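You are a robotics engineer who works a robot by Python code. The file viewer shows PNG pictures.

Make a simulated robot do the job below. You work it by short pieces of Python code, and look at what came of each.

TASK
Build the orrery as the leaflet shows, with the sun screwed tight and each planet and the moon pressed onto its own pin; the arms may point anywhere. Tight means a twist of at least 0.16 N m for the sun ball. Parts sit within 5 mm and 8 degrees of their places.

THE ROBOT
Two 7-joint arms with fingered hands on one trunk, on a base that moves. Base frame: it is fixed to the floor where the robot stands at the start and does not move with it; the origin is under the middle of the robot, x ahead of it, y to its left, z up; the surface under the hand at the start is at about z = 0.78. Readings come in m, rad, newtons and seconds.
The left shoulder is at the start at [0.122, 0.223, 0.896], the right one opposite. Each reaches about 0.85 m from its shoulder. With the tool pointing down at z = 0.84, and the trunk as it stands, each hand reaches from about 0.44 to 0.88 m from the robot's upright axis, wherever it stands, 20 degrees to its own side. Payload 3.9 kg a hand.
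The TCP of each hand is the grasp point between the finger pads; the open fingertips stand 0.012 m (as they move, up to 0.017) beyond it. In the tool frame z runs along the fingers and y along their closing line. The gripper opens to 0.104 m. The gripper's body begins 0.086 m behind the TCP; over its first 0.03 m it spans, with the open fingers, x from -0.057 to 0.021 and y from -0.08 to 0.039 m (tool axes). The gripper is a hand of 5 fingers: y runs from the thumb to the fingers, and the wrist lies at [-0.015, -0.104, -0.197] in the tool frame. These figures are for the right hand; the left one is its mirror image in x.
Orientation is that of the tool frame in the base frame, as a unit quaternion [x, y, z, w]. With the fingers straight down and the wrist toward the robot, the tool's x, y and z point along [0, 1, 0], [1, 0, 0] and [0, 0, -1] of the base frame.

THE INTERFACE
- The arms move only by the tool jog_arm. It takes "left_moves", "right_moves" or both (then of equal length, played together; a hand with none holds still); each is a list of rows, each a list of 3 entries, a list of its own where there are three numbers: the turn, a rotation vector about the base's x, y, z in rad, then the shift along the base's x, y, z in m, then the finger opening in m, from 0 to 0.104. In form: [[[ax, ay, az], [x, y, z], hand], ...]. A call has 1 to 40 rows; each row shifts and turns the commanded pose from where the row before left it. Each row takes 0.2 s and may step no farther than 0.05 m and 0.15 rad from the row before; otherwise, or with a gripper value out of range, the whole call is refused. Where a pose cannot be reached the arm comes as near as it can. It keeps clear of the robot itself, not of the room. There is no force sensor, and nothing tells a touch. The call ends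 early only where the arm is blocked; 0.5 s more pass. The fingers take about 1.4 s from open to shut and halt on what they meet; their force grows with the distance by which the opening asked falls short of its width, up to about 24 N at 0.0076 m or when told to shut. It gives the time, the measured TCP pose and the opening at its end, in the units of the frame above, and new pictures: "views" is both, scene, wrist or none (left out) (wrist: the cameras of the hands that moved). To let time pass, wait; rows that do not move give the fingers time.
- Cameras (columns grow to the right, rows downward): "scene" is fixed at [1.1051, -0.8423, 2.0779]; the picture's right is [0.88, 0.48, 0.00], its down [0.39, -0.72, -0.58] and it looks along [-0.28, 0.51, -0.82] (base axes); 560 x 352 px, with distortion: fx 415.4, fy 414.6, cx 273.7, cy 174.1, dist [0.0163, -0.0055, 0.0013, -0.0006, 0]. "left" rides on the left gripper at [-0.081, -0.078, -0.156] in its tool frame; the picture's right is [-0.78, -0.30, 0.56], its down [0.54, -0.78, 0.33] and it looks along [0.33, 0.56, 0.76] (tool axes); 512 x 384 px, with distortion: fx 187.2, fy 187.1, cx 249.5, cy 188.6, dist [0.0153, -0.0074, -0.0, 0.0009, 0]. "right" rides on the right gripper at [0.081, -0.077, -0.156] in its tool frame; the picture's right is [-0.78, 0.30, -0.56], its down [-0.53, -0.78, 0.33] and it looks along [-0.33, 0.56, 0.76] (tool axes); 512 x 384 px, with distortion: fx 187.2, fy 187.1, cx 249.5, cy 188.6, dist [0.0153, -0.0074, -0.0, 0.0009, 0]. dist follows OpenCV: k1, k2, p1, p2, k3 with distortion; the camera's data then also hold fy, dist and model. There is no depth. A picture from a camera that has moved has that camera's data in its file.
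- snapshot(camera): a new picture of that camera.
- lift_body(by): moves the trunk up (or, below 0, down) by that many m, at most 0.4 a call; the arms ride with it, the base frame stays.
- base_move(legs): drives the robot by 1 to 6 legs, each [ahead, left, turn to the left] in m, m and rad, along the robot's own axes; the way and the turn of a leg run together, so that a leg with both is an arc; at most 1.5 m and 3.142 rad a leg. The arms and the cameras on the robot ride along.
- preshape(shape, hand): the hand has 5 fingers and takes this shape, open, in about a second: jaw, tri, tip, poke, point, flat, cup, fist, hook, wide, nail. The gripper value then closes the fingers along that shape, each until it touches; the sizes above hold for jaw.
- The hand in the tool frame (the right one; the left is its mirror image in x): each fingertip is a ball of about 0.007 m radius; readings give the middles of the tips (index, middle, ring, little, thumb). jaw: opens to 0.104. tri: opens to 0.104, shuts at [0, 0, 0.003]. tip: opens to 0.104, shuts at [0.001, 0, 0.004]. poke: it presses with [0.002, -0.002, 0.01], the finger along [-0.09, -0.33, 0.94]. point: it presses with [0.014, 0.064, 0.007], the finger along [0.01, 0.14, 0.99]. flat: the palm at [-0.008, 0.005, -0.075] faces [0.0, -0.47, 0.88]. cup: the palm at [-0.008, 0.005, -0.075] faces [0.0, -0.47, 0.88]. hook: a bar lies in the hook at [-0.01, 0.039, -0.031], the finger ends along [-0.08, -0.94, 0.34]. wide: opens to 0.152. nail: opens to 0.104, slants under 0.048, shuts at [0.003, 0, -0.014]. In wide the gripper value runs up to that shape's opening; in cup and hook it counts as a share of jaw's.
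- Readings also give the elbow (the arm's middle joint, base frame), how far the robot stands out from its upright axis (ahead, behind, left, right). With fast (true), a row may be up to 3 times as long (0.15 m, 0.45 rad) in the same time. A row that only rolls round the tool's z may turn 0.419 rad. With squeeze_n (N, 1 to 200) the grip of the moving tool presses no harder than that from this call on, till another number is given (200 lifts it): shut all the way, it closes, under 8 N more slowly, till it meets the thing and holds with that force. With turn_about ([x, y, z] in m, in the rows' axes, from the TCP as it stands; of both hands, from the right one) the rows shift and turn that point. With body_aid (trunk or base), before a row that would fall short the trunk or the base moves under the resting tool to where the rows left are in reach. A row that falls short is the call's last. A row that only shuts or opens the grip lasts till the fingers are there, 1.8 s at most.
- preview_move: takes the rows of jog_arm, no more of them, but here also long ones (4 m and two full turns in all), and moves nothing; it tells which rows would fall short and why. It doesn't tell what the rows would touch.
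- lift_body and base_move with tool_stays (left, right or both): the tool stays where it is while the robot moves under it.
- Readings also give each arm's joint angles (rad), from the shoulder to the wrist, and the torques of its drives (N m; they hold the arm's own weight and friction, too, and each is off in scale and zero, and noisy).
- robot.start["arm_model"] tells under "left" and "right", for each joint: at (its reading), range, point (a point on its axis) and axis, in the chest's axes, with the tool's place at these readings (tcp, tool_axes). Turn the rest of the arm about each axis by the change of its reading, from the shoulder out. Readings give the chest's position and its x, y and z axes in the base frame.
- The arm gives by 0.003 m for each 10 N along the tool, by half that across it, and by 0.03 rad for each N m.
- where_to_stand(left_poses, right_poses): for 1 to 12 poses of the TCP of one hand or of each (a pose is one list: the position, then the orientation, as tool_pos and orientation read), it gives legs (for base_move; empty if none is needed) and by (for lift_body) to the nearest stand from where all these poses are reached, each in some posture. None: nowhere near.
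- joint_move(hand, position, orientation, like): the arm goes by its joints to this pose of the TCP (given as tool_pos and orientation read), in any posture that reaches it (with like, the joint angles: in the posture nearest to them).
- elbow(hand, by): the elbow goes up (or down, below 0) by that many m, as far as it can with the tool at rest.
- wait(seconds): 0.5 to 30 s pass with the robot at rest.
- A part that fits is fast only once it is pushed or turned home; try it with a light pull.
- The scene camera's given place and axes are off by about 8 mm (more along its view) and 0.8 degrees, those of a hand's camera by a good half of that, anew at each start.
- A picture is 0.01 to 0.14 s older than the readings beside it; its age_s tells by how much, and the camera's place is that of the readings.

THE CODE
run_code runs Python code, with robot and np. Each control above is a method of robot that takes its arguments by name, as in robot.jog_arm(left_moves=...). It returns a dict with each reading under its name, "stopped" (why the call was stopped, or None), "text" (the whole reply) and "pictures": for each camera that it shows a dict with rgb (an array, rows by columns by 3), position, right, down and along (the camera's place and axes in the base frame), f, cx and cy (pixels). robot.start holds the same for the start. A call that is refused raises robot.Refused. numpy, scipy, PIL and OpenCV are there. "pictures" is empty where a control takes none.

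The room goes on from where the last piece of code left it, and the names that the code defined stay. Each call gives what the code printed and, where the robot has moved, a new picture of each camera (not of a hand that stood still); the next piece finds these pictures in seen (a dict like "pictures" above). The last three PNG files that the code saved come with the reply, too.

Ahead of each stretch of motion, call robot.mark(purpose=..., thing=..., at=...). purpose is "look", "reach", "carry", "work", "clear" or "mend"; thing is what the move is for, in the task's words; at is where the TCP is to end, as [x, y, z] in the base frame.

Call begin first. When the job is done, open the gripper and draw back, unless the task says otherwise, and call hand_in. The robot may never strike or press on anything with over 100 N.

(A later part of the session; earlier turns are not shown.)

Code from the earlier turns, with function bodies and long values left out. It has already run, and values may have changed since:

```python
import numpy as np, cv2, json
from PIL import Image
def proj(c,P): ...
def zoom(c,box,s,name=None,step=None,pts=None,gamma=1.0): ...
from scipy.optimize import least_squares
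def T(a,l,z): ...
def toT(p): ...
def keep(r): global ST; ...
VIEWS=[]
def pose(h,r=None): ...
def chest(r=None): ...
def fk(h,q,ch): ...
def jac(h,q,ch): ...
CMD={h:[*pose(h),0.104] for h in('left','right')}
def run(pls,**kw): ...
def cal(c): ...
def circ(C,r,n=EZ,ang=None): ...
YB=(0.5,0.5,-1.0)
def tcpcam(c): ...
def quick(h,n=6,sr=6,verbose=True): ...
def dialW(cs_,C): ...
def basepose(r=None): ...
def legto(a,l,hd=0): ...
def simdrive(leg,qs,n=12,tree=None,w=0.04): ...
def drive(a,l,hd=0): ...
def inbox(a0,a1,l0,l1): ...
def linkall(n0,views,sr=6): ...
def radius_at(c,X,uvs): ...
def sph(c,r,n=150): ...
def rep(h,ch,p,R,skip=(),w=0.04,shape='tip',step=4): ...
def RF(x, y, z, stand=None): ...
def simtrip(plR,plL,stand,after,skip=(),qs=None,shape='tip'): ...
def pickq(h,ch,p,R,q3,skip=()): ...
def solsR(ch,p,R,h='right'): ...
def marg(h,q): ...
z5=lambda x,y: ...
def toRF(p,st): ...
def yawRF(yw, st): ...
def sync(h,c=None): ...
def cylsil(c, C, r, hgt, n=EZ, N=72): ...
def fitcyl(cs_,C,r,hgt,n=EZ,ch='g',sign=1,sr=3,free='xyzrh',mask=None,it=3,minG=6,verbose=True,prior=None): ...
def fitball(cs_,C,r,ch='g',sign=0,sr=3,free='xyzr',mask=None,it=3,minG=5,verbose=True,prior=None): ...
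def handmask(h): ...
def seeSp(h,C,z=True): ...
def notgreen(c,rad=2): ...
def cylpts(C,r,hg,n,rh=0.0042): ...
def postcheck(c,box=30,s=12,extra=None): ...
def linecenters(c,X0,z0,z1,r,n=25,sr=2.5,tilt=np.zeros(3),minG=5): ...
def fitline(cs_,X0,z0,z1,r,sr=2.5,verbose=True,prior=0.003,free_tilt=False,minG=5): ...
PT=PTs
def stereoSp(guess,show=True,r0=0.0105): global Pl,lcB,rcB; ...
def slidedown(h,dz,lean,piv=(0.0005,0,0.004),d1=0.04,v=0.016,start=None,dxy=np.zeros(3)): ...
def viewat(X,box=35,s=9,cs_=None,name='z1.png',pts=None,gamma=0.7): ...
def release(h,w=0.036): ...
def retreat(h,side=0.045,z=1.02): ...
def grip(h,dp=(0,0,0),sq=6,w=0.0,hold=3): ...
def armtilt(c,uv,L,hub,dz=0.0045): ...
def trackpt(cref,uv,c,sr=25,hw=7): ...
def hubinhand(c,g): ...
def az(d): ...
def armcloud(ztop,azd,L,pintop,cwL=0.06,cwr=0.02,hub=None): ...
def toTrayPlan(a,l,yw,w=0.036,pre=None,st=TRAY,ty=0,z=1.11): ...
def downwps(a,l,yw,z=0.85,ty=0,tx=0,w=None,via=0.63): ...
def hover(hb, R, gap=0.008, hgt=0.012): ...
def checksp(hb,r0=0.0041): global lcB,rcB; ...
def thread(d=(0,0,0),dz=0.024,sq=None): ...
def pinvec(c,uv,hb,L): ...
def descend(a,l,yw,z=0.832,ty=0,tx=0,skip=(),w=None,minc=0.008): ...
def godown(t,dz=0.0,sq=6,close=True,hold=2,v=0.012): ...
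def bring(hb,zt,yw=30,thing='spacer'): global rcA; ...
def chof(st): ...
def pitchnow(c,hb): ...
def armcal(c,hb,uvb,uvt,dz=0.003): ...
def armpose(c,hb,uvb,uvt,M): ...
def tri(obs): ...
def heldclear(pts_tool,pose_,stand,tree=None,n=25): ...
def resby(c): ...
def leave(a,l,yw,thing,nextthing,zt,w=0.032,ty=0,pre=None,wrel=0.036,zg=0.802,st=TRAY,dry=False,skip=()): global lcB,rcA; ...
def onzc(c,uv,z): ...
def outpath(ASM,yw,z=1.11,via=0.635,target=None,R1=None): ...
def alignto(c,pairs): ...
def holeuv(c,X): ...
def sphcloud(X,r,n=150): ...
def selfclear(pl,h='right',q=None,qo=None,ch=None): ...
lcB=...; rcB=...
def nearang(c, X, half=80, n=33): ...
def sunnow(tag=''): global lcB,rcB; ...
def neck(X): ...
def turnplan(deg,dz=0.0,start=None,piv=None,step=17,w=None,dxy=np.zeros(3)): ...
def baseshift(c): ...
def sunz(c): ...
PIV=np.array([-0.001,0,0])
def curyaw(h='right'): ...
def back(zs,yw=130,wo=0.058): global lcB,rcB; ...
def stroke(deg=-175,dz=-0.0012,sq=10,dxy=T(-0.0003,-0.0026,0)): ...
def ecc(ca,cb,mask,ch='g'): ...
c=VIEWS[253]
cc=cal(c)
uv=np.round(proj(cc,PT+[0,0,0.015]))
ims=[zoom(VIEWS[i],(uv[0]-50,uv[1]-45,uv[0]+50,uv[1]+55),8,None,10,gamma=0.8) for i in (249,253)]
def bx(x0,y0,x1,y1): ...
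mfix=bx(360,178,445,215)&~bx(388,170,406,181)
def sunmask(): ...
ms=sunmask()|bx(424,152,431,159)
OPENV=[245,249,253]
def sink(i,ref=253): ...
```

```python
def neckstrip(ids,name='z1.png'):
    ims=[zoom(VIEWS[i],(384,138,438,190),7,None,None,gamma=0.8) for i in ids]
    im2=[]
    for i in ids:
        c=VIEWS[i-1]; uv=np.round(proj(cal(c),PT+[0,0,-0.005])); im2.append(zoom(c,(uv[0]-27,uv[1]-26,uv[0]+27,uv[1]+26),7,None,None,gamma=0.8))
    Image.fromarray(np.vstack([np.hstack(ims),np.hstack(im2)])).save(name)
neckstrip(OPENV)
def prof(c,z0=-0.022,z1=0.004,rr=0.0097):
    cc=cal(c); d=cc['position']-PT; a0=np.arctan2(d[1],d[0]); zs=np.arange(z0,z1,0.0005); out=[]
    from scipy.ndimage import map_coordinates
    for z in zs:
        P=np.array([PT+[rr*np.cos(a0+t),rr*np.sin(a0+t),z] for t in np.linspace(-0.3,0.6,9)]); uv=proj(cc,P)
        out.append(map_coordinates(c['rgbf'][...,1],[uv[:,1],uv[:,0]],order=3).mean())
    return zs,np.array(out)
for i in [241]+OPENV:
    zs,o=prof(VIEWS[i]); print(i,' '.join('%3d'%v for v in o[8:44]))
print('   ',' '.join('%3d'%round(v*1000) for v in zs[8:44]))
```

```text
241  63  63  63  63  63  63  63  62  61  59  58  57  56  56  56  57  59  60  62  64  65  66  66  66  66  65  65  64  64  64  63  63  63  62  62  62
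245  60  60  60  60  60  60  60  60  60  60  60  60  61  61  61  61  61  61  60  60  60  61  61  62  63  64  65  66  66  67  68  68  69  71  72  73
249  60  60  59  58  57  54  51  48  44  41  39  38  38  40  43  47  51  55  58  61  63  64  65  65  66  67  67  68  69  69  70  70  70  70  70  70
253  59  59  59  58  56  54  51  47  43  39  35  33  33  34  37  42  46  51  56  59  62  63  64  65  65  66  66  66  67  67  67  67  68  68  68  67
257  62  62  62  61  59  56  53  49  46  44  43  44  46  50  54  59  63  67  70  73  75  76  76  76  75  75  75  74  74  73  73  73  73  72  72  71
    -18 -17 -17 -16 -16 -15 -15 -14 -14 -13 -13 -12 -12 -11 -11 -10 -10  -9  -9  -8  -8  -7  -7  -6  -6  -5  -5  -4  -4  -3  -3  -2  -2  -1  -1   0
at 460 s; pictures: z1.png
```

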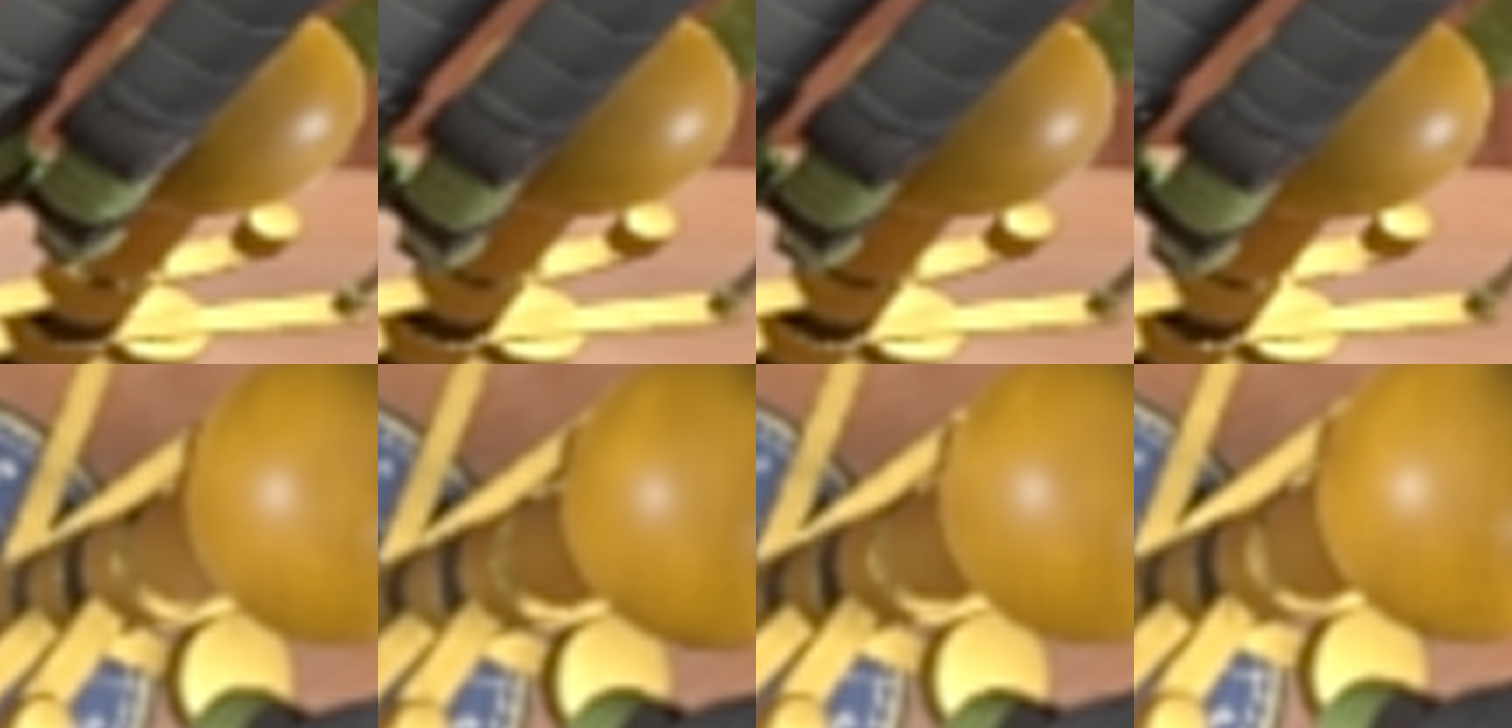

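```python
def hl(i):
    c=VIEWS[i]; b=c['rgbf'][148:164,420:434,2].astype(float); b=np.clip(b-(0.5*b.max()+0.5*np.median(b)),0,None); ys,xs=np.mgrid[148:164,420:434]
    f,_=ecc(VIEWS[253],c,mfix); return np.array([(b*xs).sum(),(b*ys).sum()])/b.sum()-f[:2]
def hls(): 
    g=np.array([0.30,-0.43]); H=[hl(i) for i in OPENV]; print('highlight',np.round(H,2).tolist(),'mm',[round((h-H[0])@g/(g@g),2) for h in H],'z',[sunz(VIEWS[i]) for i in OPENV])
hls()
X=stroke(dz=-0.0006)
X=back(0.038,wo=0.06); OPENV.append(lcB['id']); hls(); neckstrip(OPENV[-4:])
```

```text
highlight [[428.01, 155.58], [427.62, 155.8], [427.37, 155.99], [427.04, 156.23]] mm [np.float64(0.0), np.float64(-0.77), np.float64(-1.33), np.float64(-2.06)] z [np.float64(39.77), np.float64(39.34), np.float64(39.1), np.float64(38.3)]
right T [0.6684 0.603  1.0114] err mm [ 2.6  0.1 -2. ] rot [ 0.001 -0.004 -0.005] w 0.0321 J [1.648, -0.061, -1.679, 0.946, 1.178, -1.927, 2.22] elb [0.542 0.364 1.224]
["right joints allow a turn about the tool's z of: [0.349, -3.316]"]
t 463.8 chest [0.2119, 0.3081, 1.2085]
turned sun-tip [-0.1  0.4 38.8] tcp-tip [ 1.3  1.2 36.8] cmd z 38.5 in hand [-4.5  2.3  0.1] tips [[9, 21, 4], [-9, 22, 4], [0, -26, 3]]
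   torques [25.68, -0.02, 6.78, -0.36, -0.55, 0.06, 0.2] dv [-0.6 -0.6 -0.8  6.2 -5.4 -9.8] [ 0.6  1.   0.2  1.4  0.5 -3.8]
dial shift mm [0.  0.1] turn deg -0.0 n 18
z 38.42 38.07
right T [0.6645 0.6066 1.012 ] err mm [-0.2  2.4 -1.4] rot [ 0.001  0.004 -0.007] w 0.0603 J [1.51, 0.25, -1.365, 0.859, 1.988, -1.405, -1.187] elb [0.588 0.277 1.189]
["right joints allow a turn about the tool's z of: [3.491, -0.349]"]
t 467.7 chest [0.2116, 0.3085, 1.2098]
OPEN sun-tip [-0.6  0.  37.6] z 37.84 37.16 in hand [-1.2 -1.7  0.2]
dial shift mm [-0.   0.1] turn deg -0.0 n 22
highlight [[428.01, 155.58], [427.62, 155.8], [427.37, 155.99], [427.04, 156.23], [427.18, 156.64]] mm [np.float64(0.0), np.float64(-0.77), np.float64(-1.33), np.float64(-2.06), np.float64(-2.57)] z [np.float64(39.77), np.float64(39.34), np.float64(39.1), np.float64(38.3), np.float64(37.84)]
at 468 s; pictures: scene, z1.png
```

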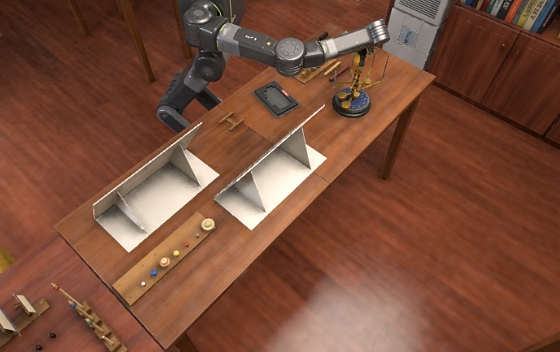

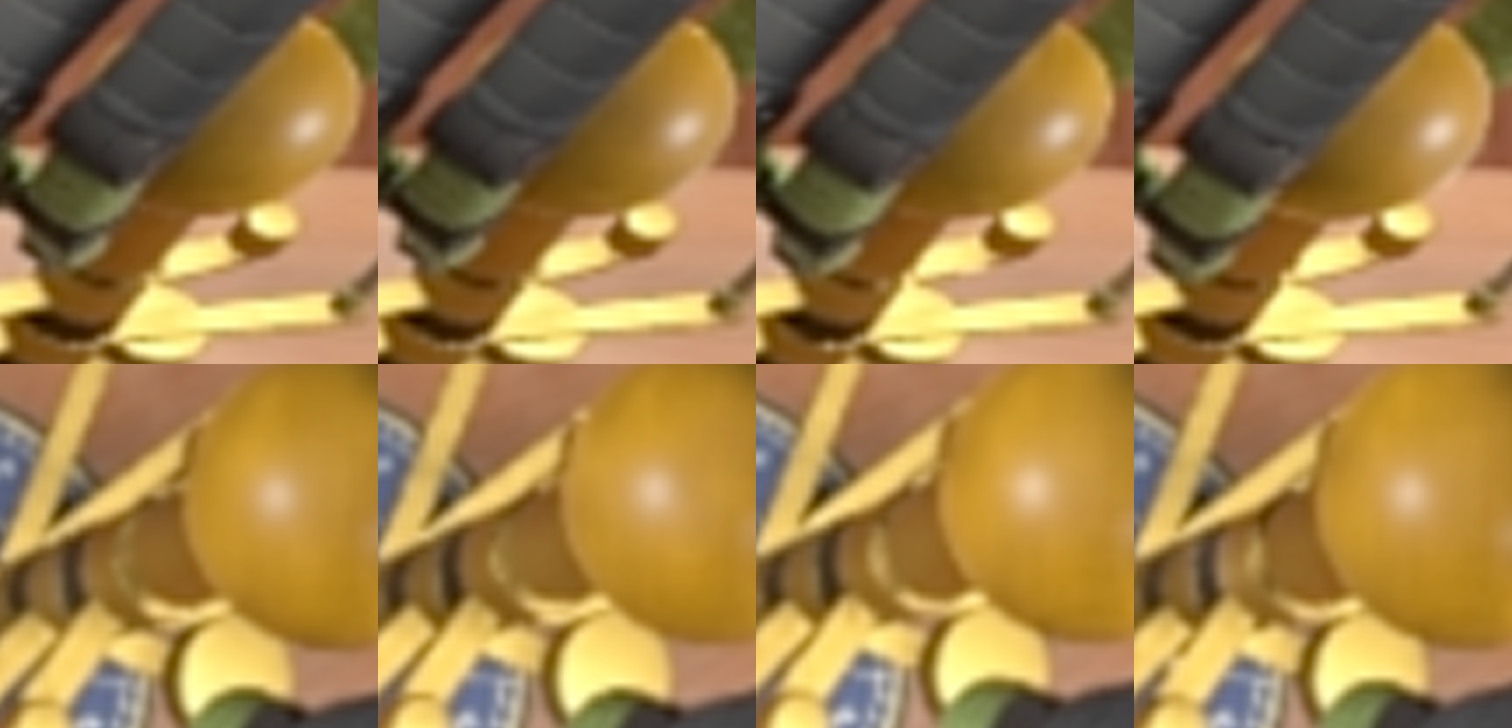

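```python
X=stroke(dz=-0.0004,sq=9)
X=back(0.0376,wo=0.06); OPENV.append(lcB['id']); hls()
```

```text
right T [0.6664 0.603  1.01  ] err mm [ 0.6  0.1 -3. ] rot [-0.004 -0.001 -0.009] w 0.0309 J [1.686, -0.072, -1.752, 0.935, 1.262, -1.899, 2.231] elb [0.541 0.369 1.231]
["right joints allow a turn about the tool's z of: [0.349, -3.316]"]
t 472.1 chest [0.2131, 0.3079, 1.2057]
turned sun-tip [-0.6 -0.1 37.6] tcp-tip [-0.3  0.2 36.3] cmd z 38.1 in hand [-2.6  1.7  0.1] tips [[10, 22, 4], [-9, 21, 4], [0, -25, 4]]
   torques [25.54, -1.56, 7.11, -1.47, -0.56, 0.41, 0.15] dv [-0.4 -1.2 -0.8  2.  -0.9 -0.2] [ 0.5  0.9  0.2  1.6  0.3 -3.9]
dial shift mm [-0.1  0.1] turn deg 0.0 n 15
z 37.99 37.65
right T [0.6643 0.6052 1.0126] err mm [-0.4  1.  -0.4] rot [-0.001  0.004 -0.007] w 0.0604 J [1.532, 0.258, -1.375, 0.876, 2.004, -1.407, -1.173] elb [0.592 0.27  1.183]
["right joints allow a turn about the tool's z of: [3.491, -0.349]"]
t 476.1 chest [0.2147, 0.309, 1.2014]
OPEN sun-tip [-0.9  0.5 38. ] z 37.05 37.48 in hand [-1.6 -1.3 -1.2]
dial shift mm [-0.   0.1] turn deg -0.0 n 22
highlight [[428.01, 155.58], [427.62, 155.8], [427.37, 155.99], [427.04, 156.23], [427.18, 156.64], [426.86, 156.65]] mm [np.float64(0.0), np.float64(-0.77), np.float64(-1.33), np.float64(-2.06), np.float64(-2.57), np.float64(-2.92)] z [np.float64(39.77), np.float64(39.34), np.float64(39.1), np.float64(38.3), np.float64(37.84), np.float64(37.05)]
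at 476 s; pictures: scene
```

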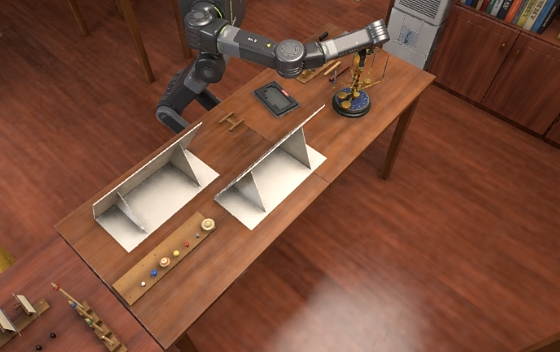

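```python
X=stroke(dz=-0.0002,sq=9)
X=back(0.0371,wo=0.06); OPENV.append(lcB['id']); hls(); neckstrip(OPENV[-4:])
```

```text
right T [0.6674 0.6015 1.0114] err mm [ 1.6 -1.4 -1.4] rot [-0.004 -0.001 -0.013] w 0.0299 J [1.663, -0.066, -1.693, 0.937, 1.199, -1.932, 2.222] elb [0.542 0.364 1.228]
["right joints allow a turn about the tool's z of: [0.524, -3.491]"]
t 480.3 chest [0.2136, 0.3077, 1.204]
turned sun-tip [-1.1  0.4 38.1] tcp-tip [ 1.   0.3 36.3] cmd z 37.9 in hand [-3.  -0.1  0.1] tips [[9, 20, 3], [-10, 20, 4], [-1, -26, 3]]
   torques [27.18, -2.77, 8.28, -0.33, -0.44, 0.29, 0.16] dv [ 0.1 -1.1 -3.   1.2  0.   0.1] [ 0.7  0.8  0.4  1.3  0.4 -3.9]
dial shift mm [0. 0.] turn deg -0.0 n 17
z 37.23 36.21
right T [0.6641 0.605  1.0122] err mm [-0.5  0.9 -0.3] rot [ 0.003  0.003 -0.007] w 0.0599 J [1.52, 0.257, -1.367, 0.874, 1.993, -1.403, -1.175] elb [0.588 0.271 1.184]
["right joints allow a turn about the tool's z of: [3.491, -0.349]"]
t 484.3 chest [0.2142, 0.3086, 1.2033]
OPEN sun-tip [-1.4  0.5 38.1] z 37.1 37.07 in hand [-1.2 -1.6 -1. ]
dial shift mm [-0.   0.1] turn deg -0.0 n 22
highlight [[428.01, 155.58], [427.62, 155.8], [427.37, 155.99], [427.04, 156.23], [427.18, 156.64], [426.86, 156.65], [426.63, 156.96]] mm [np.float64(0.0), np.float64(-0.77), np.float64(-1.33), np.float64(-2.06), np.float64(-2.57), np.float64(-2.92), np.float64(-3.66)] z [np.float64(39.77), np.float64(39.34), np.float64(39.1), np.float64(38.3), np.float64(37.84), np.float64(37.05), np.float64(37.1)]
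at 484 s; pictures: scene, z1.png
```

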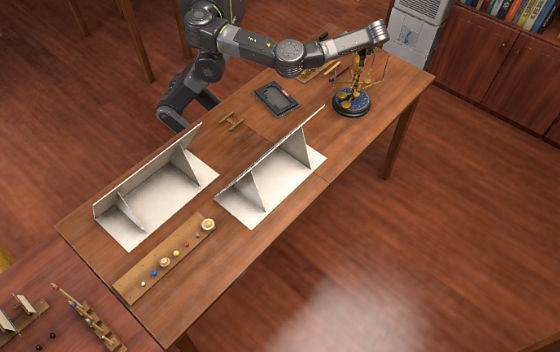

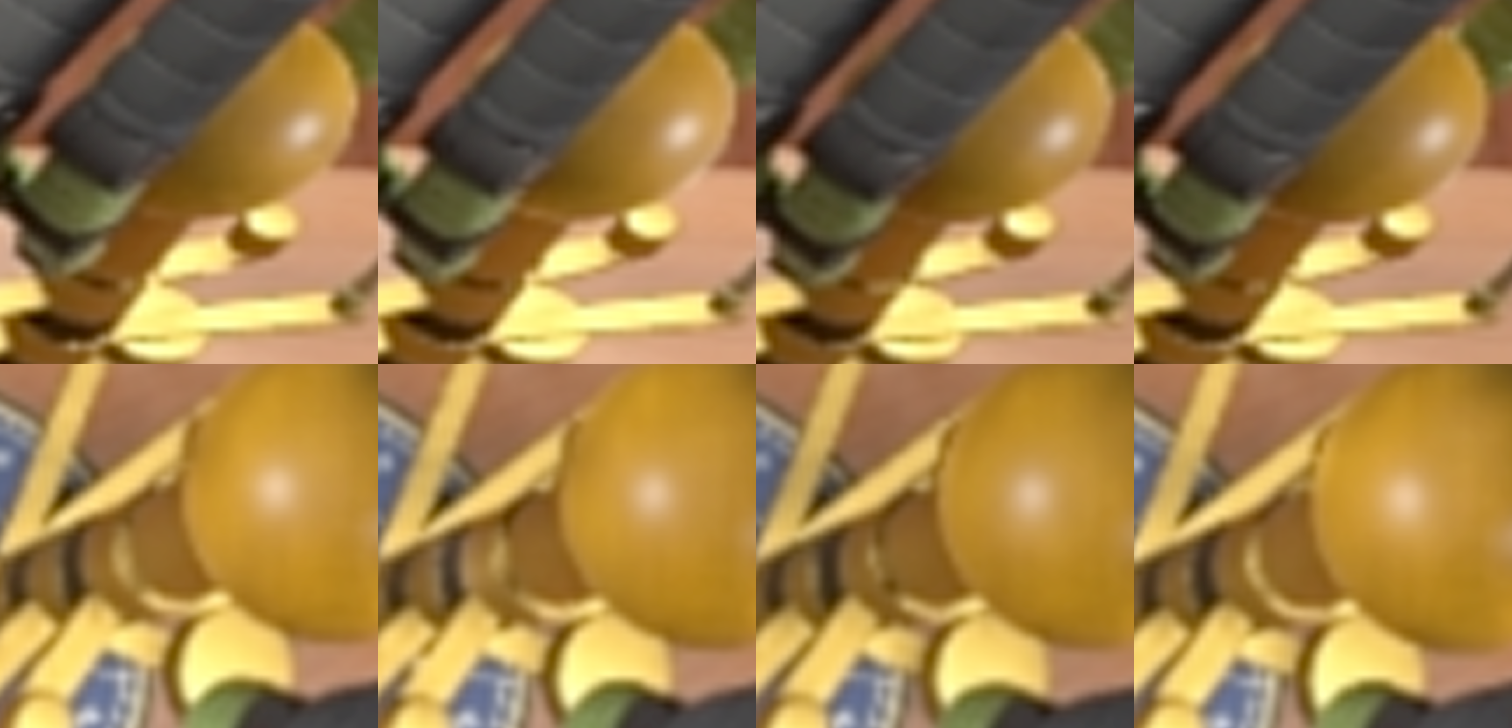

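```python
X=stroke(dz=-0.0002,sq=9)
```

```text
right T [0.6682 0.6041 1.0109] err mm [ 2.4  1.2 -1.4] rot [ 0.003 -0.003 -0.013] w 0.0321 J [1.7, -0.068, -1.758, 0.944, 1.272, -1.895, 2.241] elb [0.544 0.367 1.234]
["right joints allow a turn about the tool's z of: [0.349, -3.316]"]
t 488.6 chest [0.2139, 0.3094, 1.2035]
turned sun-tip [ 1.9 -1.5 34.5] tcp-tip [ 1.9  0.8 36.2] cmd z 37.4 in hand [-3.3  0.3  0.1] tips [[8, 20, 4], [-9, 22, 4], [1, -27, 3]]
   torques [25.87, -1.58, 8.16, 0.09, 0.0, -0.29, 0.04] dv [-0.1 -0.7 -1.3  2.  -1.1 -2. ] [ 0.2 -0.3  0.4  1.5 -0.9 -2.2]
dial shift mm [0.5 0.2] turn deg 0.1 n 18
z 36.71 37.42
at 489 s; pictures: scene, right
```

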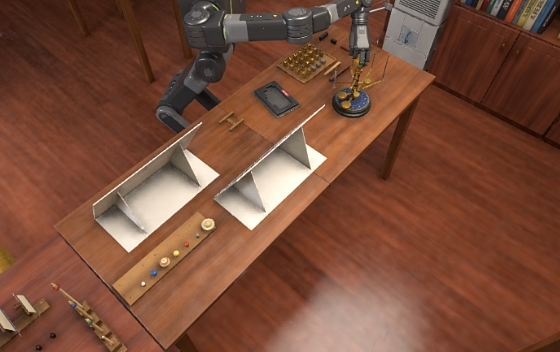

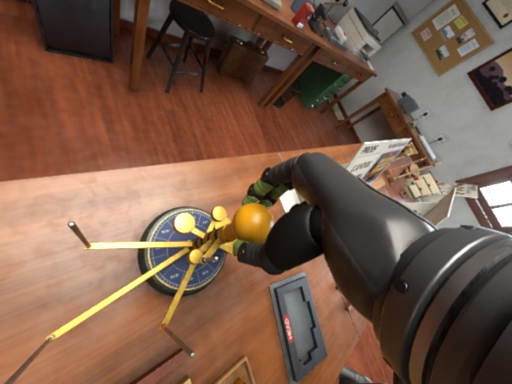

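```python
X=back(0.0367,wo=0.06); OPENV.append(lcB['id']); hls(); neckstrip(OPENV[-4:])
```

```text
right T [0.6641 0.6054 1.0126] err mm [-0.5  1.2  0.5] rot [ 0.003  0.007 -0.013] w 0.06 J [1.527, 0.258, -1.358, 0.88, 1.991, -1.408, -1.162] elb [0.591 0.272 1.181]
["right joints allow a turn about the tool's z of: [3.491, -0.349]"]
t 492.4 chest [0.2138, 0.3097, 1.1995]
OPEN sun-tip [-1.2  0.5 37.8] z 36.7 37.86 in hand [-0.4 -2.9 -0.6]
dial shift mm [0.  0.1] turn deg -0.1 n 22
highlight [[428.01, 155.58], [427.62, 155.8], [427.37, 155.99], [427.04, 156.23], [427.18, 156.64], [426.86, 156.65], [426.63, 156.96], [426.84, 157.06]] mm [np.float64(0.0), np.float64(-0.77), np.float64(-1.33), np.float64(-2.06), np.float64(-2.57), np.float64(-2.92), np.float64(-3.66), np.float64(-3.59)] z [np.float64(39.77), np.float64(39.34), np.float64(39.1), np.float64(38.3), np.float64(37.84), np.float64(37.05), np.float64(37.1), np.float64(36.7)]
at 492 s; pictures: scene, right, z1.png
```

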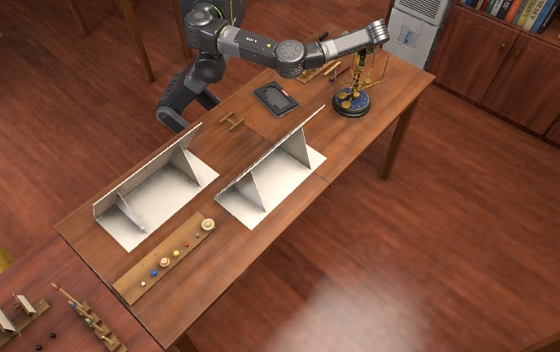

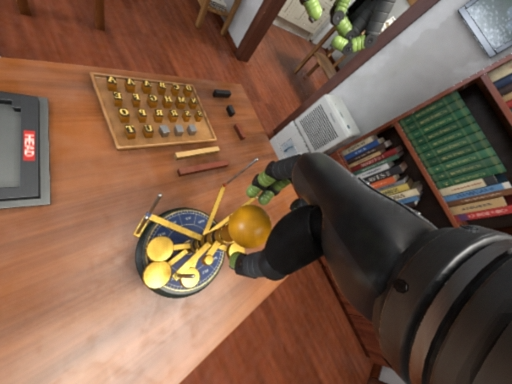

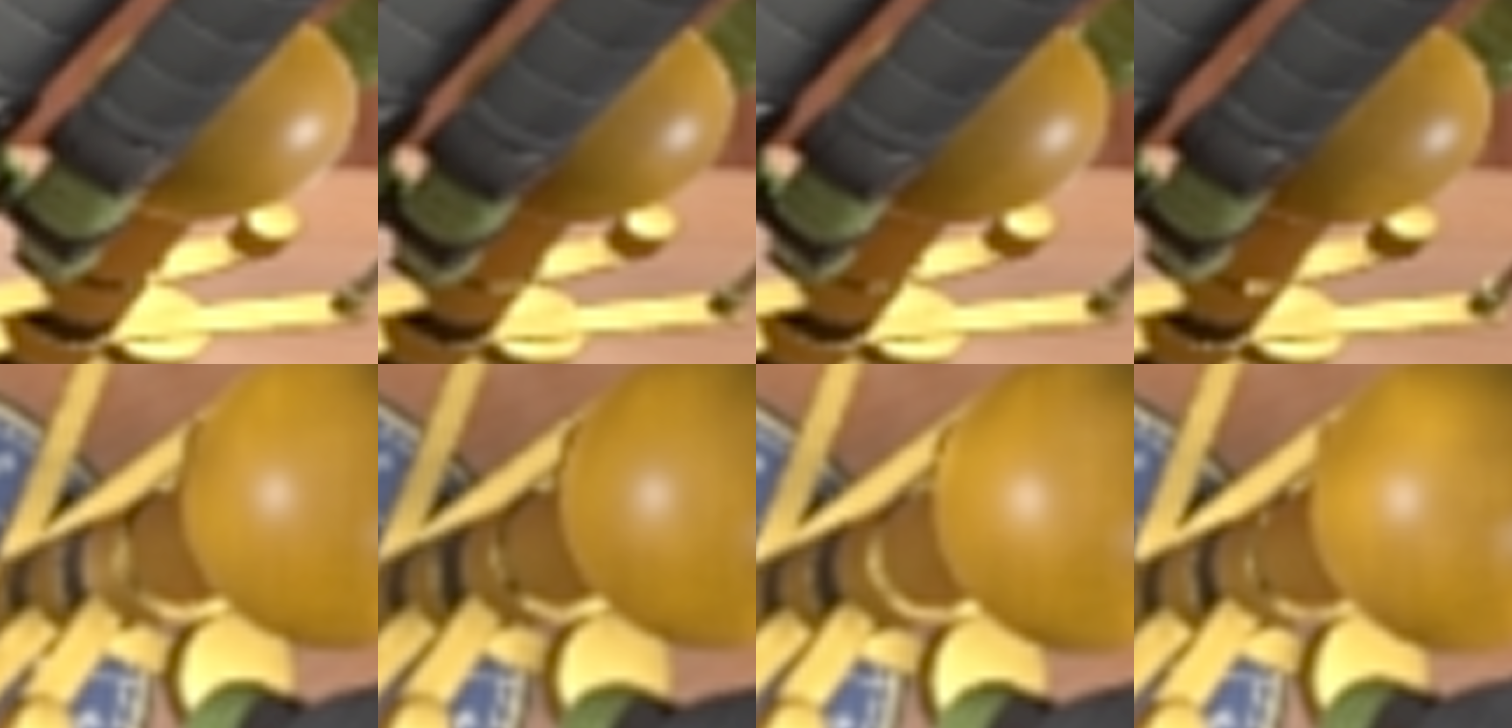

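```python
from scipy.ndimage import map_coordinates,gaussian_filter
def unwrap(c,X=None):
    cc=cal(c); X,_=fitball([c],PT+[0,0,0.037] if X is None else X,0.0217,ch=YB,sr=3,free='xy',verbose=False)
    d=cc['position']-X; a0=np.arctan2(d[1],d[0]); d/=np.linalg.norm(d)
    A,E=np.meshgrid(np.radians(np.arange(-180,180,2.)),np.radians(np.arange(86,-30,-2.)))
    N=np.stack([np.cos(E)*np.cos(A+a0),np.cos(E)*np.sin(A+a0),np.sin(E)],-1); uv=proj(cc,(X+0.0217*N).reshape(-1,3))
    g=map_coordinates(c['rgbf'][...,1]/np.maximum(c['rgbf'][...,0],1),[uv[:,1],uv[:,0]],order=3).reshape(A.shape); vis=(N@d)>0.35
    return g,vis
ims=[]
for i in OPENV[-6:]:
    c=VIEWS[i-1]; X,_=fitball([c],PT+[0,0,0.037],0.0217,ch=YB,sr=3,free='xy',verbose=False); uv=proj(cal(c),X)
    g=c['rgbf'][...,0]*0.5+c['rgbf'][...,1]-1.0*c['rgbf'][...,2]; hp=gaussian_filter(g,0.6)-gaussian_filter(g,2.5)
    im=np.clip(128+hp*30,0,255).astype(np.uint8); im=np.dstack([im]*3)
    u=np.round(uv); ims.append(zoom(im,(u[0]-25,u[1]-25,u[0]+25,u[1]+25),9))
Image.fromarray(np.vstack([np.hstack(ims[:3]),np.hstack(ims[3:])])).save('z1.png')
```

```text
at 492 s; pictures: z1.png
```

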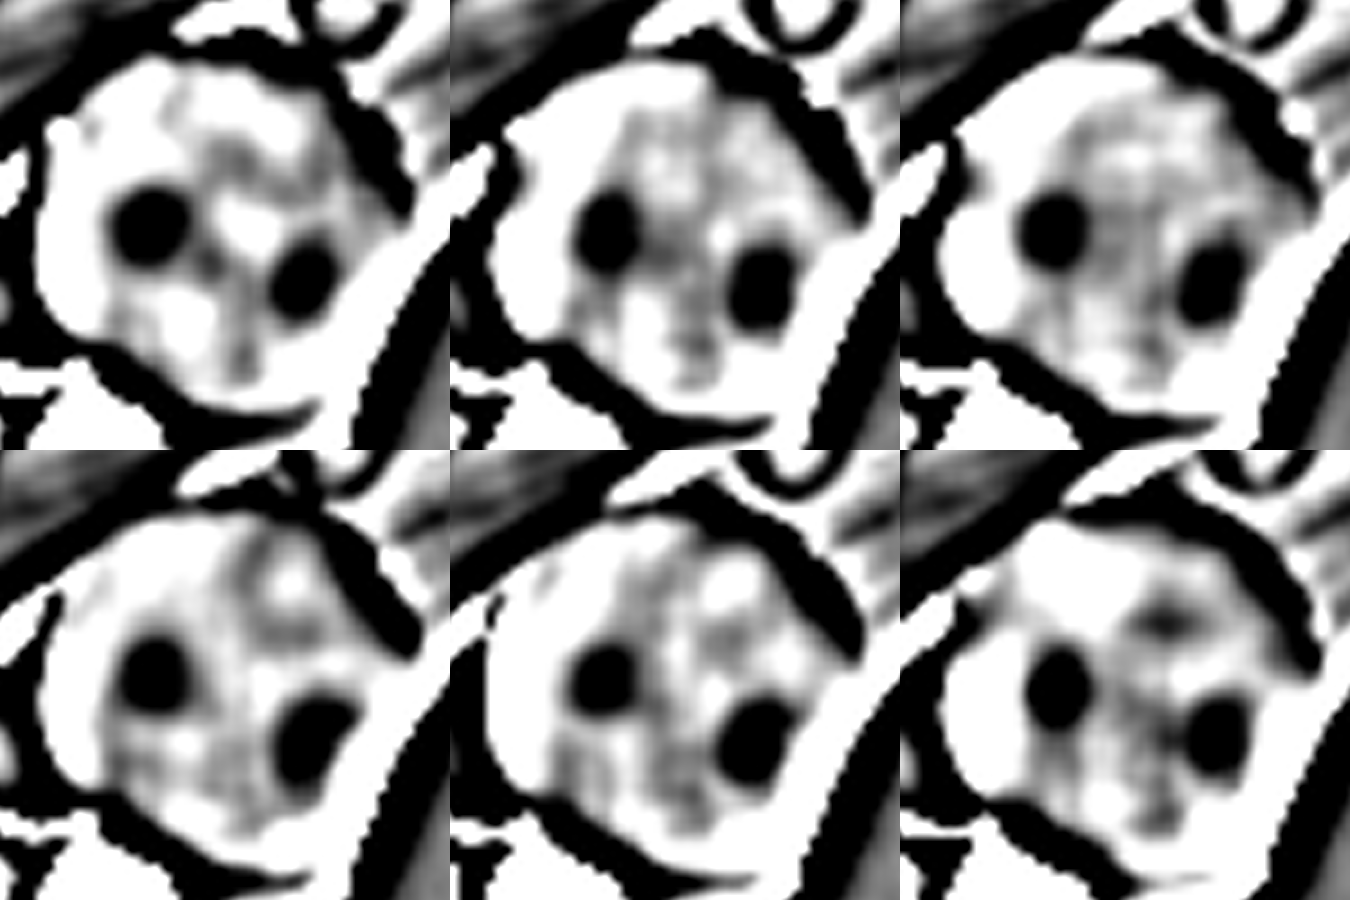

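```python
r=robot.snapshot(camera='left'); print([k for k in r.keys()])
def tq(n=12):
    A=[]
    for i in range(n):
        r=robot.snapshot(camera='left')
        if 'right_joint torques' in r: A.append(r['right_joint torques'])
    A=np.array(A); print(np.round(A.mean(0),3),np.round(A.std(0),3)); return A.mean(0)
tq()
```

```text
['stopped', 'text', 'taken', 'pictures']
code233:7: RuntimeWarning: Mean of empty slice.
  A=np.array(A); print(np.round(A.mean(0),3),np.round(A.std(0),3)); return A.mean(0)
numpy/_core/_methods.py:144: RuntimeWarning: invalid value encountered in scalar divide
  ret = ret.dtype.type(ret / rcount)
numpy/_core/_methods.py:222: RuntimeWarning: Degrees of freedom <= 0 for slice
  ret = _var(a, axis=axis, dtype=dtype, out=out, ddof=ddof,
numpy/_core/_methods.py:180: RuntimeWarning: invalid value encountered in divide
  arrmean = um.true_divide(arrmean, div, out=arrmean,
numpy/_core/_methods.py:214: RuntimeWarning: invalid value encountered in scalar divide
  ret = ret.dtype.type(ret / rcount)
nan nan
at 492 s; pictures: none, as the robot has not moved
```

```python
r=robot.preview_move(right_moves=[[[0,0,0],[0,0,0],0.06]]); print(r.keys(), r['text'][:300])
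print(ST['right_joint torques'])
```

```text
dict_keys(['stopped', 'text', 'every row is in reach', 'right fingertips at the last pose, as now bent (base frame)', 'pictures']) every row is in reach
right fingertips at the last pose, as now bent (base frame): [[0.763, 0.463, 1.009], [0.779, 0.471, 1.009], [0.813, 0.438, 1.069], [0.823, 0.442, 1.075], [0.804, 0.4, 1.01]]
[26.05, 0.66, 6.78, 1.42, 0.55, 0.29, 0.04]
at 492 s; pictures: scene
```

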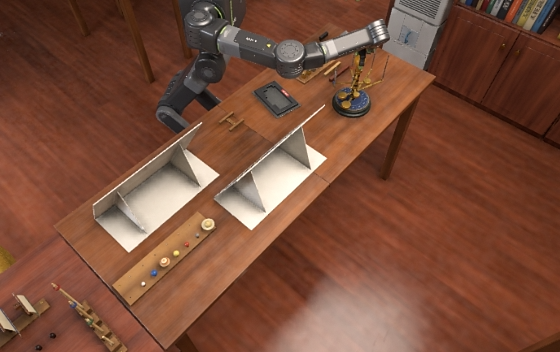

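```python
def part(deg=-58,sq=12,first=False,dz=0.0,step=15):
    p,R,w=CMD['right']
    pl=([(p,R,0.0)]*3 if first else [])+turnplan(deg,dz=dz,piv=PIV,step=step,w=0.0,dxy=T(-0.0003,-0.0020,0)*abs(deg)/175)
    r=run({'right':pl},squeeze_n=sq); assert not r['stopped']
    X=sunnow('turned'); baseshift(lcB); print('z',sunz(lcB),sunz(rcB),'yaw',curyaw()); return X
X=part(-58,12,True)
```

```text
right T [0.6652 0.6076 1.0131] err mm [0.9 3.1 1. ] rot [ 0.008 -0.002 -0.008] w 0.0302 J [1.639, 0.487, -1.604, 1.487, 1.419, -0.932, 0.321] elb [0.607 0.201 1.214]
["right joints allow a turn about the tool's z of: [2.443, -1.396]"]
t 495.7 chest [0.2147, 0.3087, 1.1993]
turned sun-tip [-0.3  0.7 36.7] tcp-tip [-2.6  3.  37.6] cmd z 37.2 in hand [-2.6 -1.9  0.1] tips [[8, 20, 5], [-9, 21, 5], [-2, -27, 3]]
   torques [24.25, -0.3, 10.61, 1.62, 0.51, 0.39, 0.23] dv [ 0.  -0.9 -0.4 -1.1  1.3 -4.9] [ 0.   0.   0.1  1.8  0.1 -1.7]
dial shift mm [ 0.4 -0. ] turn deg -0.1 n 21
z 37.43 36.73 yaw 72.00000000000001
at 496 s; pictures: scene, right
```

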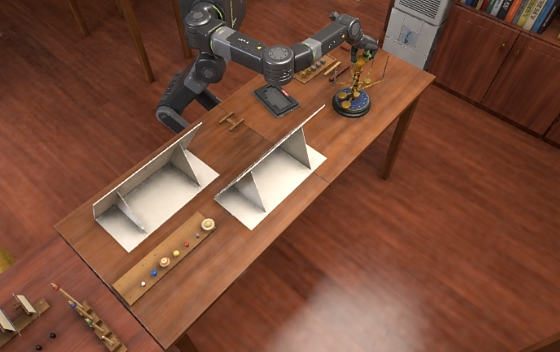

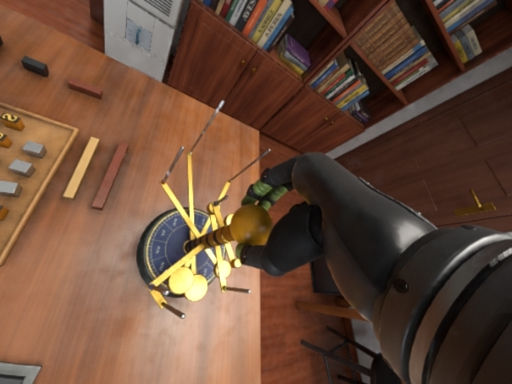

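```python
X=part(-58,12,False,dz=-0.0005)
for i in range(4):
    r=keep(robot.wait(seconds=0.5)); print(r['right_joint torques'])
```

```text
right T [0.6647 0.6093 1.0113] err mm [-0.2  4.9 -0.3] rot [ 0.006 -0.006 -0.   ] w 0.0292 J [1.737, 0.283, -1.717, 1.522, 1.054, -1.431, 1.567] elb [0.59  0.26  1.238]
["right joints allow a turn about the tool's z of: [1.396, -2.443]"]
t 497.2 chest [0.2163, 0.311, 1.1964]
turned sun-tip [-4.3  6.7 30.9] tcp-tip [-3.9  7.2 35.8] cmd z 36.7 in hand [1.5 1.1 0.1] tips [[8, 16, 3], [-9, 22, 3], [6, -22, 2]]
   torques [23.26, 2.45, 7.26, -0.85, 0.09, -1.37, -0.09] dv [-1.2 -0.6 -0.6  8.7 -4.  -9. ] [-0.7 -0.3  1.4 -2.8  0.  -3.3]
dial shift mm [ 1.1 -1.3] turn deg -0.9 n 18
z 36.94 37.99 yaw 14.000000000000004
[22.81, 2.77, 7.27, -0.42, 0.06, -1.38, -0.11]
[22.74, 2.42, 7.11, -0.09, 0.1, -1.42, -0.17]
[22.28, 2.35, 6.95, -0.43, 0.06, -1.32, -0.23]
[22.67, 2.68, 7.27, -0.53, -0.01, -1.3, -0.21]
at 499 s; pictures: scene, right
```

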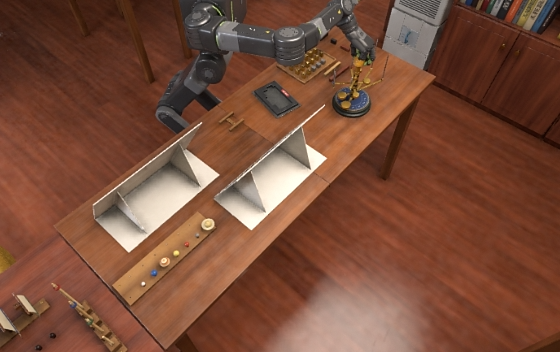

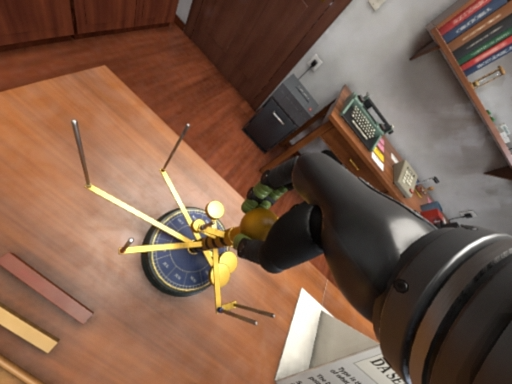

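```python
rcB=quick('right'); lcB=quick('left'); baseshift(lcB)
viewat(PT+[0,0,0.02],50,7,gamma=0.8)
print(np.round(1000*rcB['tips'],1)); p,R=tcpcam(rcB); print(toT(p-PT), np.round((PT+[0,0,0.0365]-p)@R*1000,1))
p,R=pose('right'); print(toT(p-PT),toT(CMD['right'][0]-PT))
```

```text
loc 30 med 0.09 [-0.5 -0.5 -0.6  4.3 -1.5 -7.2]
loc 65 med 0.11 [-1.4 -0.6  2.4 -5.4  1.5 -5.6]
dial shift mm [ 1.2 -1.7] turn deg -0.7 n 19
[[  7.9  14.3   3.1]
 [ -9.8  22.3   3.1]
 [-24.4  -5.3 -65.8]
 [-36.2  -4.9 -71.4]
 [  2.6 -22.1   2.4]]
[-0.0035  0.0077  0.0364] [-8.3  1.5 -0.1]
[-0.0011  0.0065  0.0366] [-0.0009  0.0012  0.0367]
at 499 s; pictures: z1.png
```

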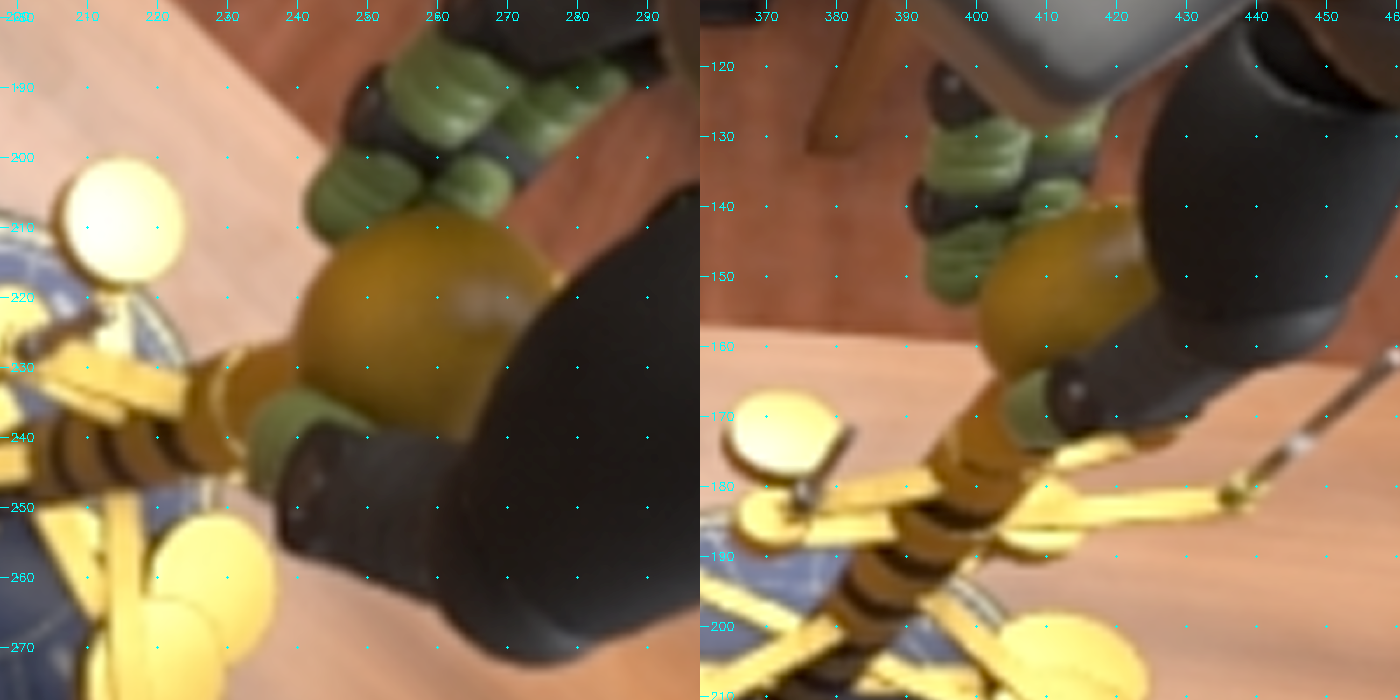

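```python
X=back(0.0364,yw=120,wo=0.062); OPENV.append(lcB['id']); hls(); neckstrip(OPENV[-4:])
```

```text
right T [0.6635 0.6059 1.0127] err mm [-1.1  1.6  0.9] rot [ 0.001  0.004 -0.005] w 0.0623 J [1.536, 0.332, -1.4, 1.025, 1.963, -1.274, -0.953] elb [0.597 0.249 1.184]
["right joints allow a turn about the tool's z of: [3.316, -0.524]"]
t 502.5 chest [0.2143, 0.3085, 1.1997]
OPEN sun-tip [-1.3  0.5 37.3] z 36.18 33.77 in hand [-1.7 -2.2  0.1]
dial shift mm [ 0.3 -0.2] turn deg -0.2 n 20
highlight [[428.01, 155.58], [427.62, 155.8], [427.37, 155.99], [427.04, 156.23], [427.18, 156.64], [426.86, 156.65], [426.63, 156.96], [426.84, 157.06], [426.66, 157.05]] mm [np.float64(0.0), np.float64(-0.77), np.float64(-1.33), np.float64(-2.06), np.float64(-2.57), np.float64(-2.92), np.float64(-3.66), np.float64(-3.59), np.float64(-3.77)] z [np.float64(39.77), np.float64(39.34), np.float64(39.1), np.float64(38.3), np.float64(37.84), np.float64(37.05), np.float64(37.1), np.float64(36.7), np.float64(36.18)]
at 503 s; pictures: scene, right, z1.png
```

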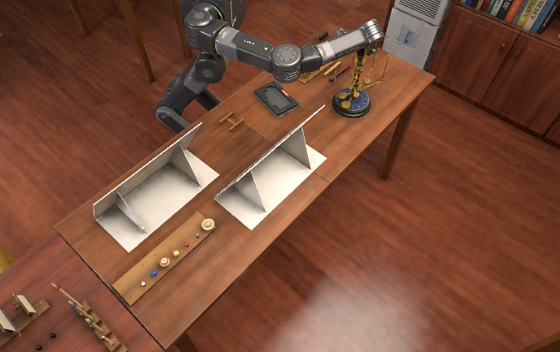

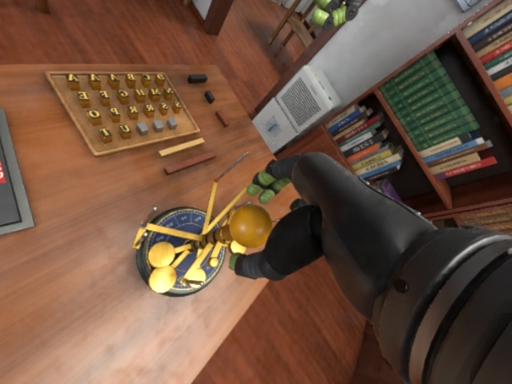

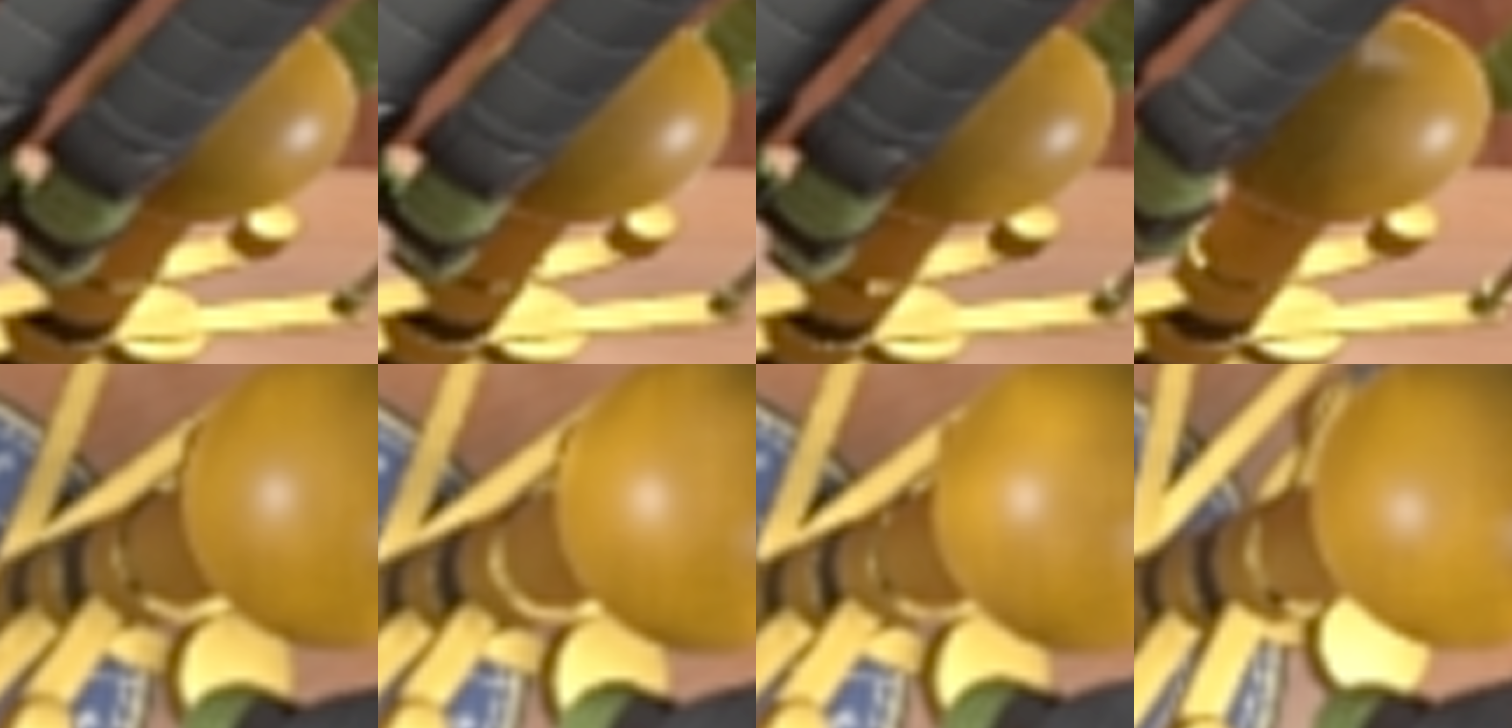

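```python
q=np.array(ST['right_joint angles']); o=fk('right',q,chest()); J=jac('right',q,chest()) if jac.__code__.co_argcount==3 else None
print(J if not isinstance(J,tuple) else J)
```

```text
(array([0.7848, 0.4337, 1.015 ]), array([[-0.9606, -0.278 , -0.0011],
       [-0.2779,  0.9606,  0.0007],
       [ 0.0008,  0.001 , -1.    ]]), array([[0.2912, 0.1714, 1.199 ],
       [0.3097, 0.1044, 1.1991],
       [0.4076, 0.0982, 1.1938],
       [0.6376, 0.1036, 1.1845],
       [0.7098, 0.1708, 1.1916],
       [0.8284, 0.3375, 1.2122],
       [0.8192, 0.3693, 1.1682]]), array([[ 0.1769,  0.3319,  0.0293, -0.3001, -0.1695,  0.1388, -0.0372],
       [ 0.0499, -0.4844,  0.1579,  0.1528,  0.1094,  0.1667,  0.0017],
       [ 0.5457, -0.01  ,  0.3579,  0.037 ,  0.0909,  0.0507,  0.0091],
       [ 0.2667, -0.055 ,  0.9966,  0.0439,  0.577 ,  0.7369, -0.1681],
       [-0.9638, -0.017 , -0.0624, -0.1528,  0.8106, -0.464 ,  0.5787],
       [ 0.0017, -0.9983, -0.0539,  0.9873,  0.0998, -0.4917, -0.798 ]]))
at 503 s; pictures: none, as the robot has not moved
```

```python
def tqs(n=3):
    A=[ST['right_joint torques']]
    for i in range(n):
        r=keep(robot.wait(seconds=0.5)); A.append(r['right_joint torques'])
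    A=np.array(A); print('tq',np.round(A.mean(0),2),'sd',np.round(A.std(0),2)); return A.mean(0)
def wrench(dt,Xc):
    q=np.array(ST['right_joint angles']); p,R,pts,ax=fk('right',q,chest()); pm,Rm=pose('right'); Xm=Xc+p-pm
    Jv=np.cross(ax,Xm-pts); A=np.c_[Jv,ax]; sg=np.array([1.2,1.2,0.6,0.6,0.15,0.15,0.06]); pr=np.array([20,20,20,0.15,0.15,2.])
    M=np.r_[A/sg[:,None],np.diag(1/pr)]; x=np.linalg.lstsq(M,np.r_[dt/sg,np.zeros(6)],rcond=None)[0]; sd=np.sqrt(np.diag(np.linalg.inv(M.T@M)))
    print('force on part',np.round(toT(x[:3]),1),'moment',np.round(toT(x[3:]),2),'sd',np.round(sd,2)); return x
t0=tqs(2)
p,R,w=CMD['right']
pl=[(p,R,0.0)]*3+turnplan(-12,piv=np.array([-0.002,-0.002,0]),step=5,w=0.0)
r=run({'right':pl},squeeze_n=18); t1=tqs(3); SUN=PT+[0,0,0.0363]; wrench(t1-t0,SUN); X=sunnow('twist'); baseshift(lcB)
```

```text
tq [25.24 -0.3   8.57  1.12  0.48  0.31  0.03] sd [0.2  0.32 0.08 0.28 0.01 0.04 0.01]
right T [0.6638 0.6059 1.0113] err mm [-1.   1.1 -0.5] rot [-0.006  0.002 -0.003] w 0.0316 J [1.545, 0.393, -1.433, 1.166, 1.869, -1.141, -0.679] elb [0.599 0.229 1.186]
["right joints allow a turn about the tool's z of: [3.142, -0.698]"]
t 506.3 chest [0.2146, 0.3083, 1.1996]
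tq [25.89 -1.48 10.85  1.51  0.8   0.76  0.23] sd [0.39 0.73 0.23 0.29 0.13 0.04 0.05]
force on part [-0.6  1.2  3.5] moment [-0.02 -0.02 -0.18] sd [0.89 1.16 1.41 0.14 0.14 0.11]
twist sun-tip [-1.1  0.1 36.9] tcp-tip [-3.3  1.4 37.1] cmd z 36.9 in hand [-1.5 -1.7  0.1] tips [[9, 20, 4], [-9, 20, 3], [-4, -27, 2]]
   torques [26.2, -2.41, 10.78, 1.68, 0.96, 0.71, 0.29] dv [-1.4 -0.7 -1.4 -5.8  3.  -4.1] [-0.2  0.9  0.6  1.   0.4 -2. ]
dial shift mm [ 0.5 -0.3] turn deg -0.3 n 21
at 508 s; pictures: scene, right
```

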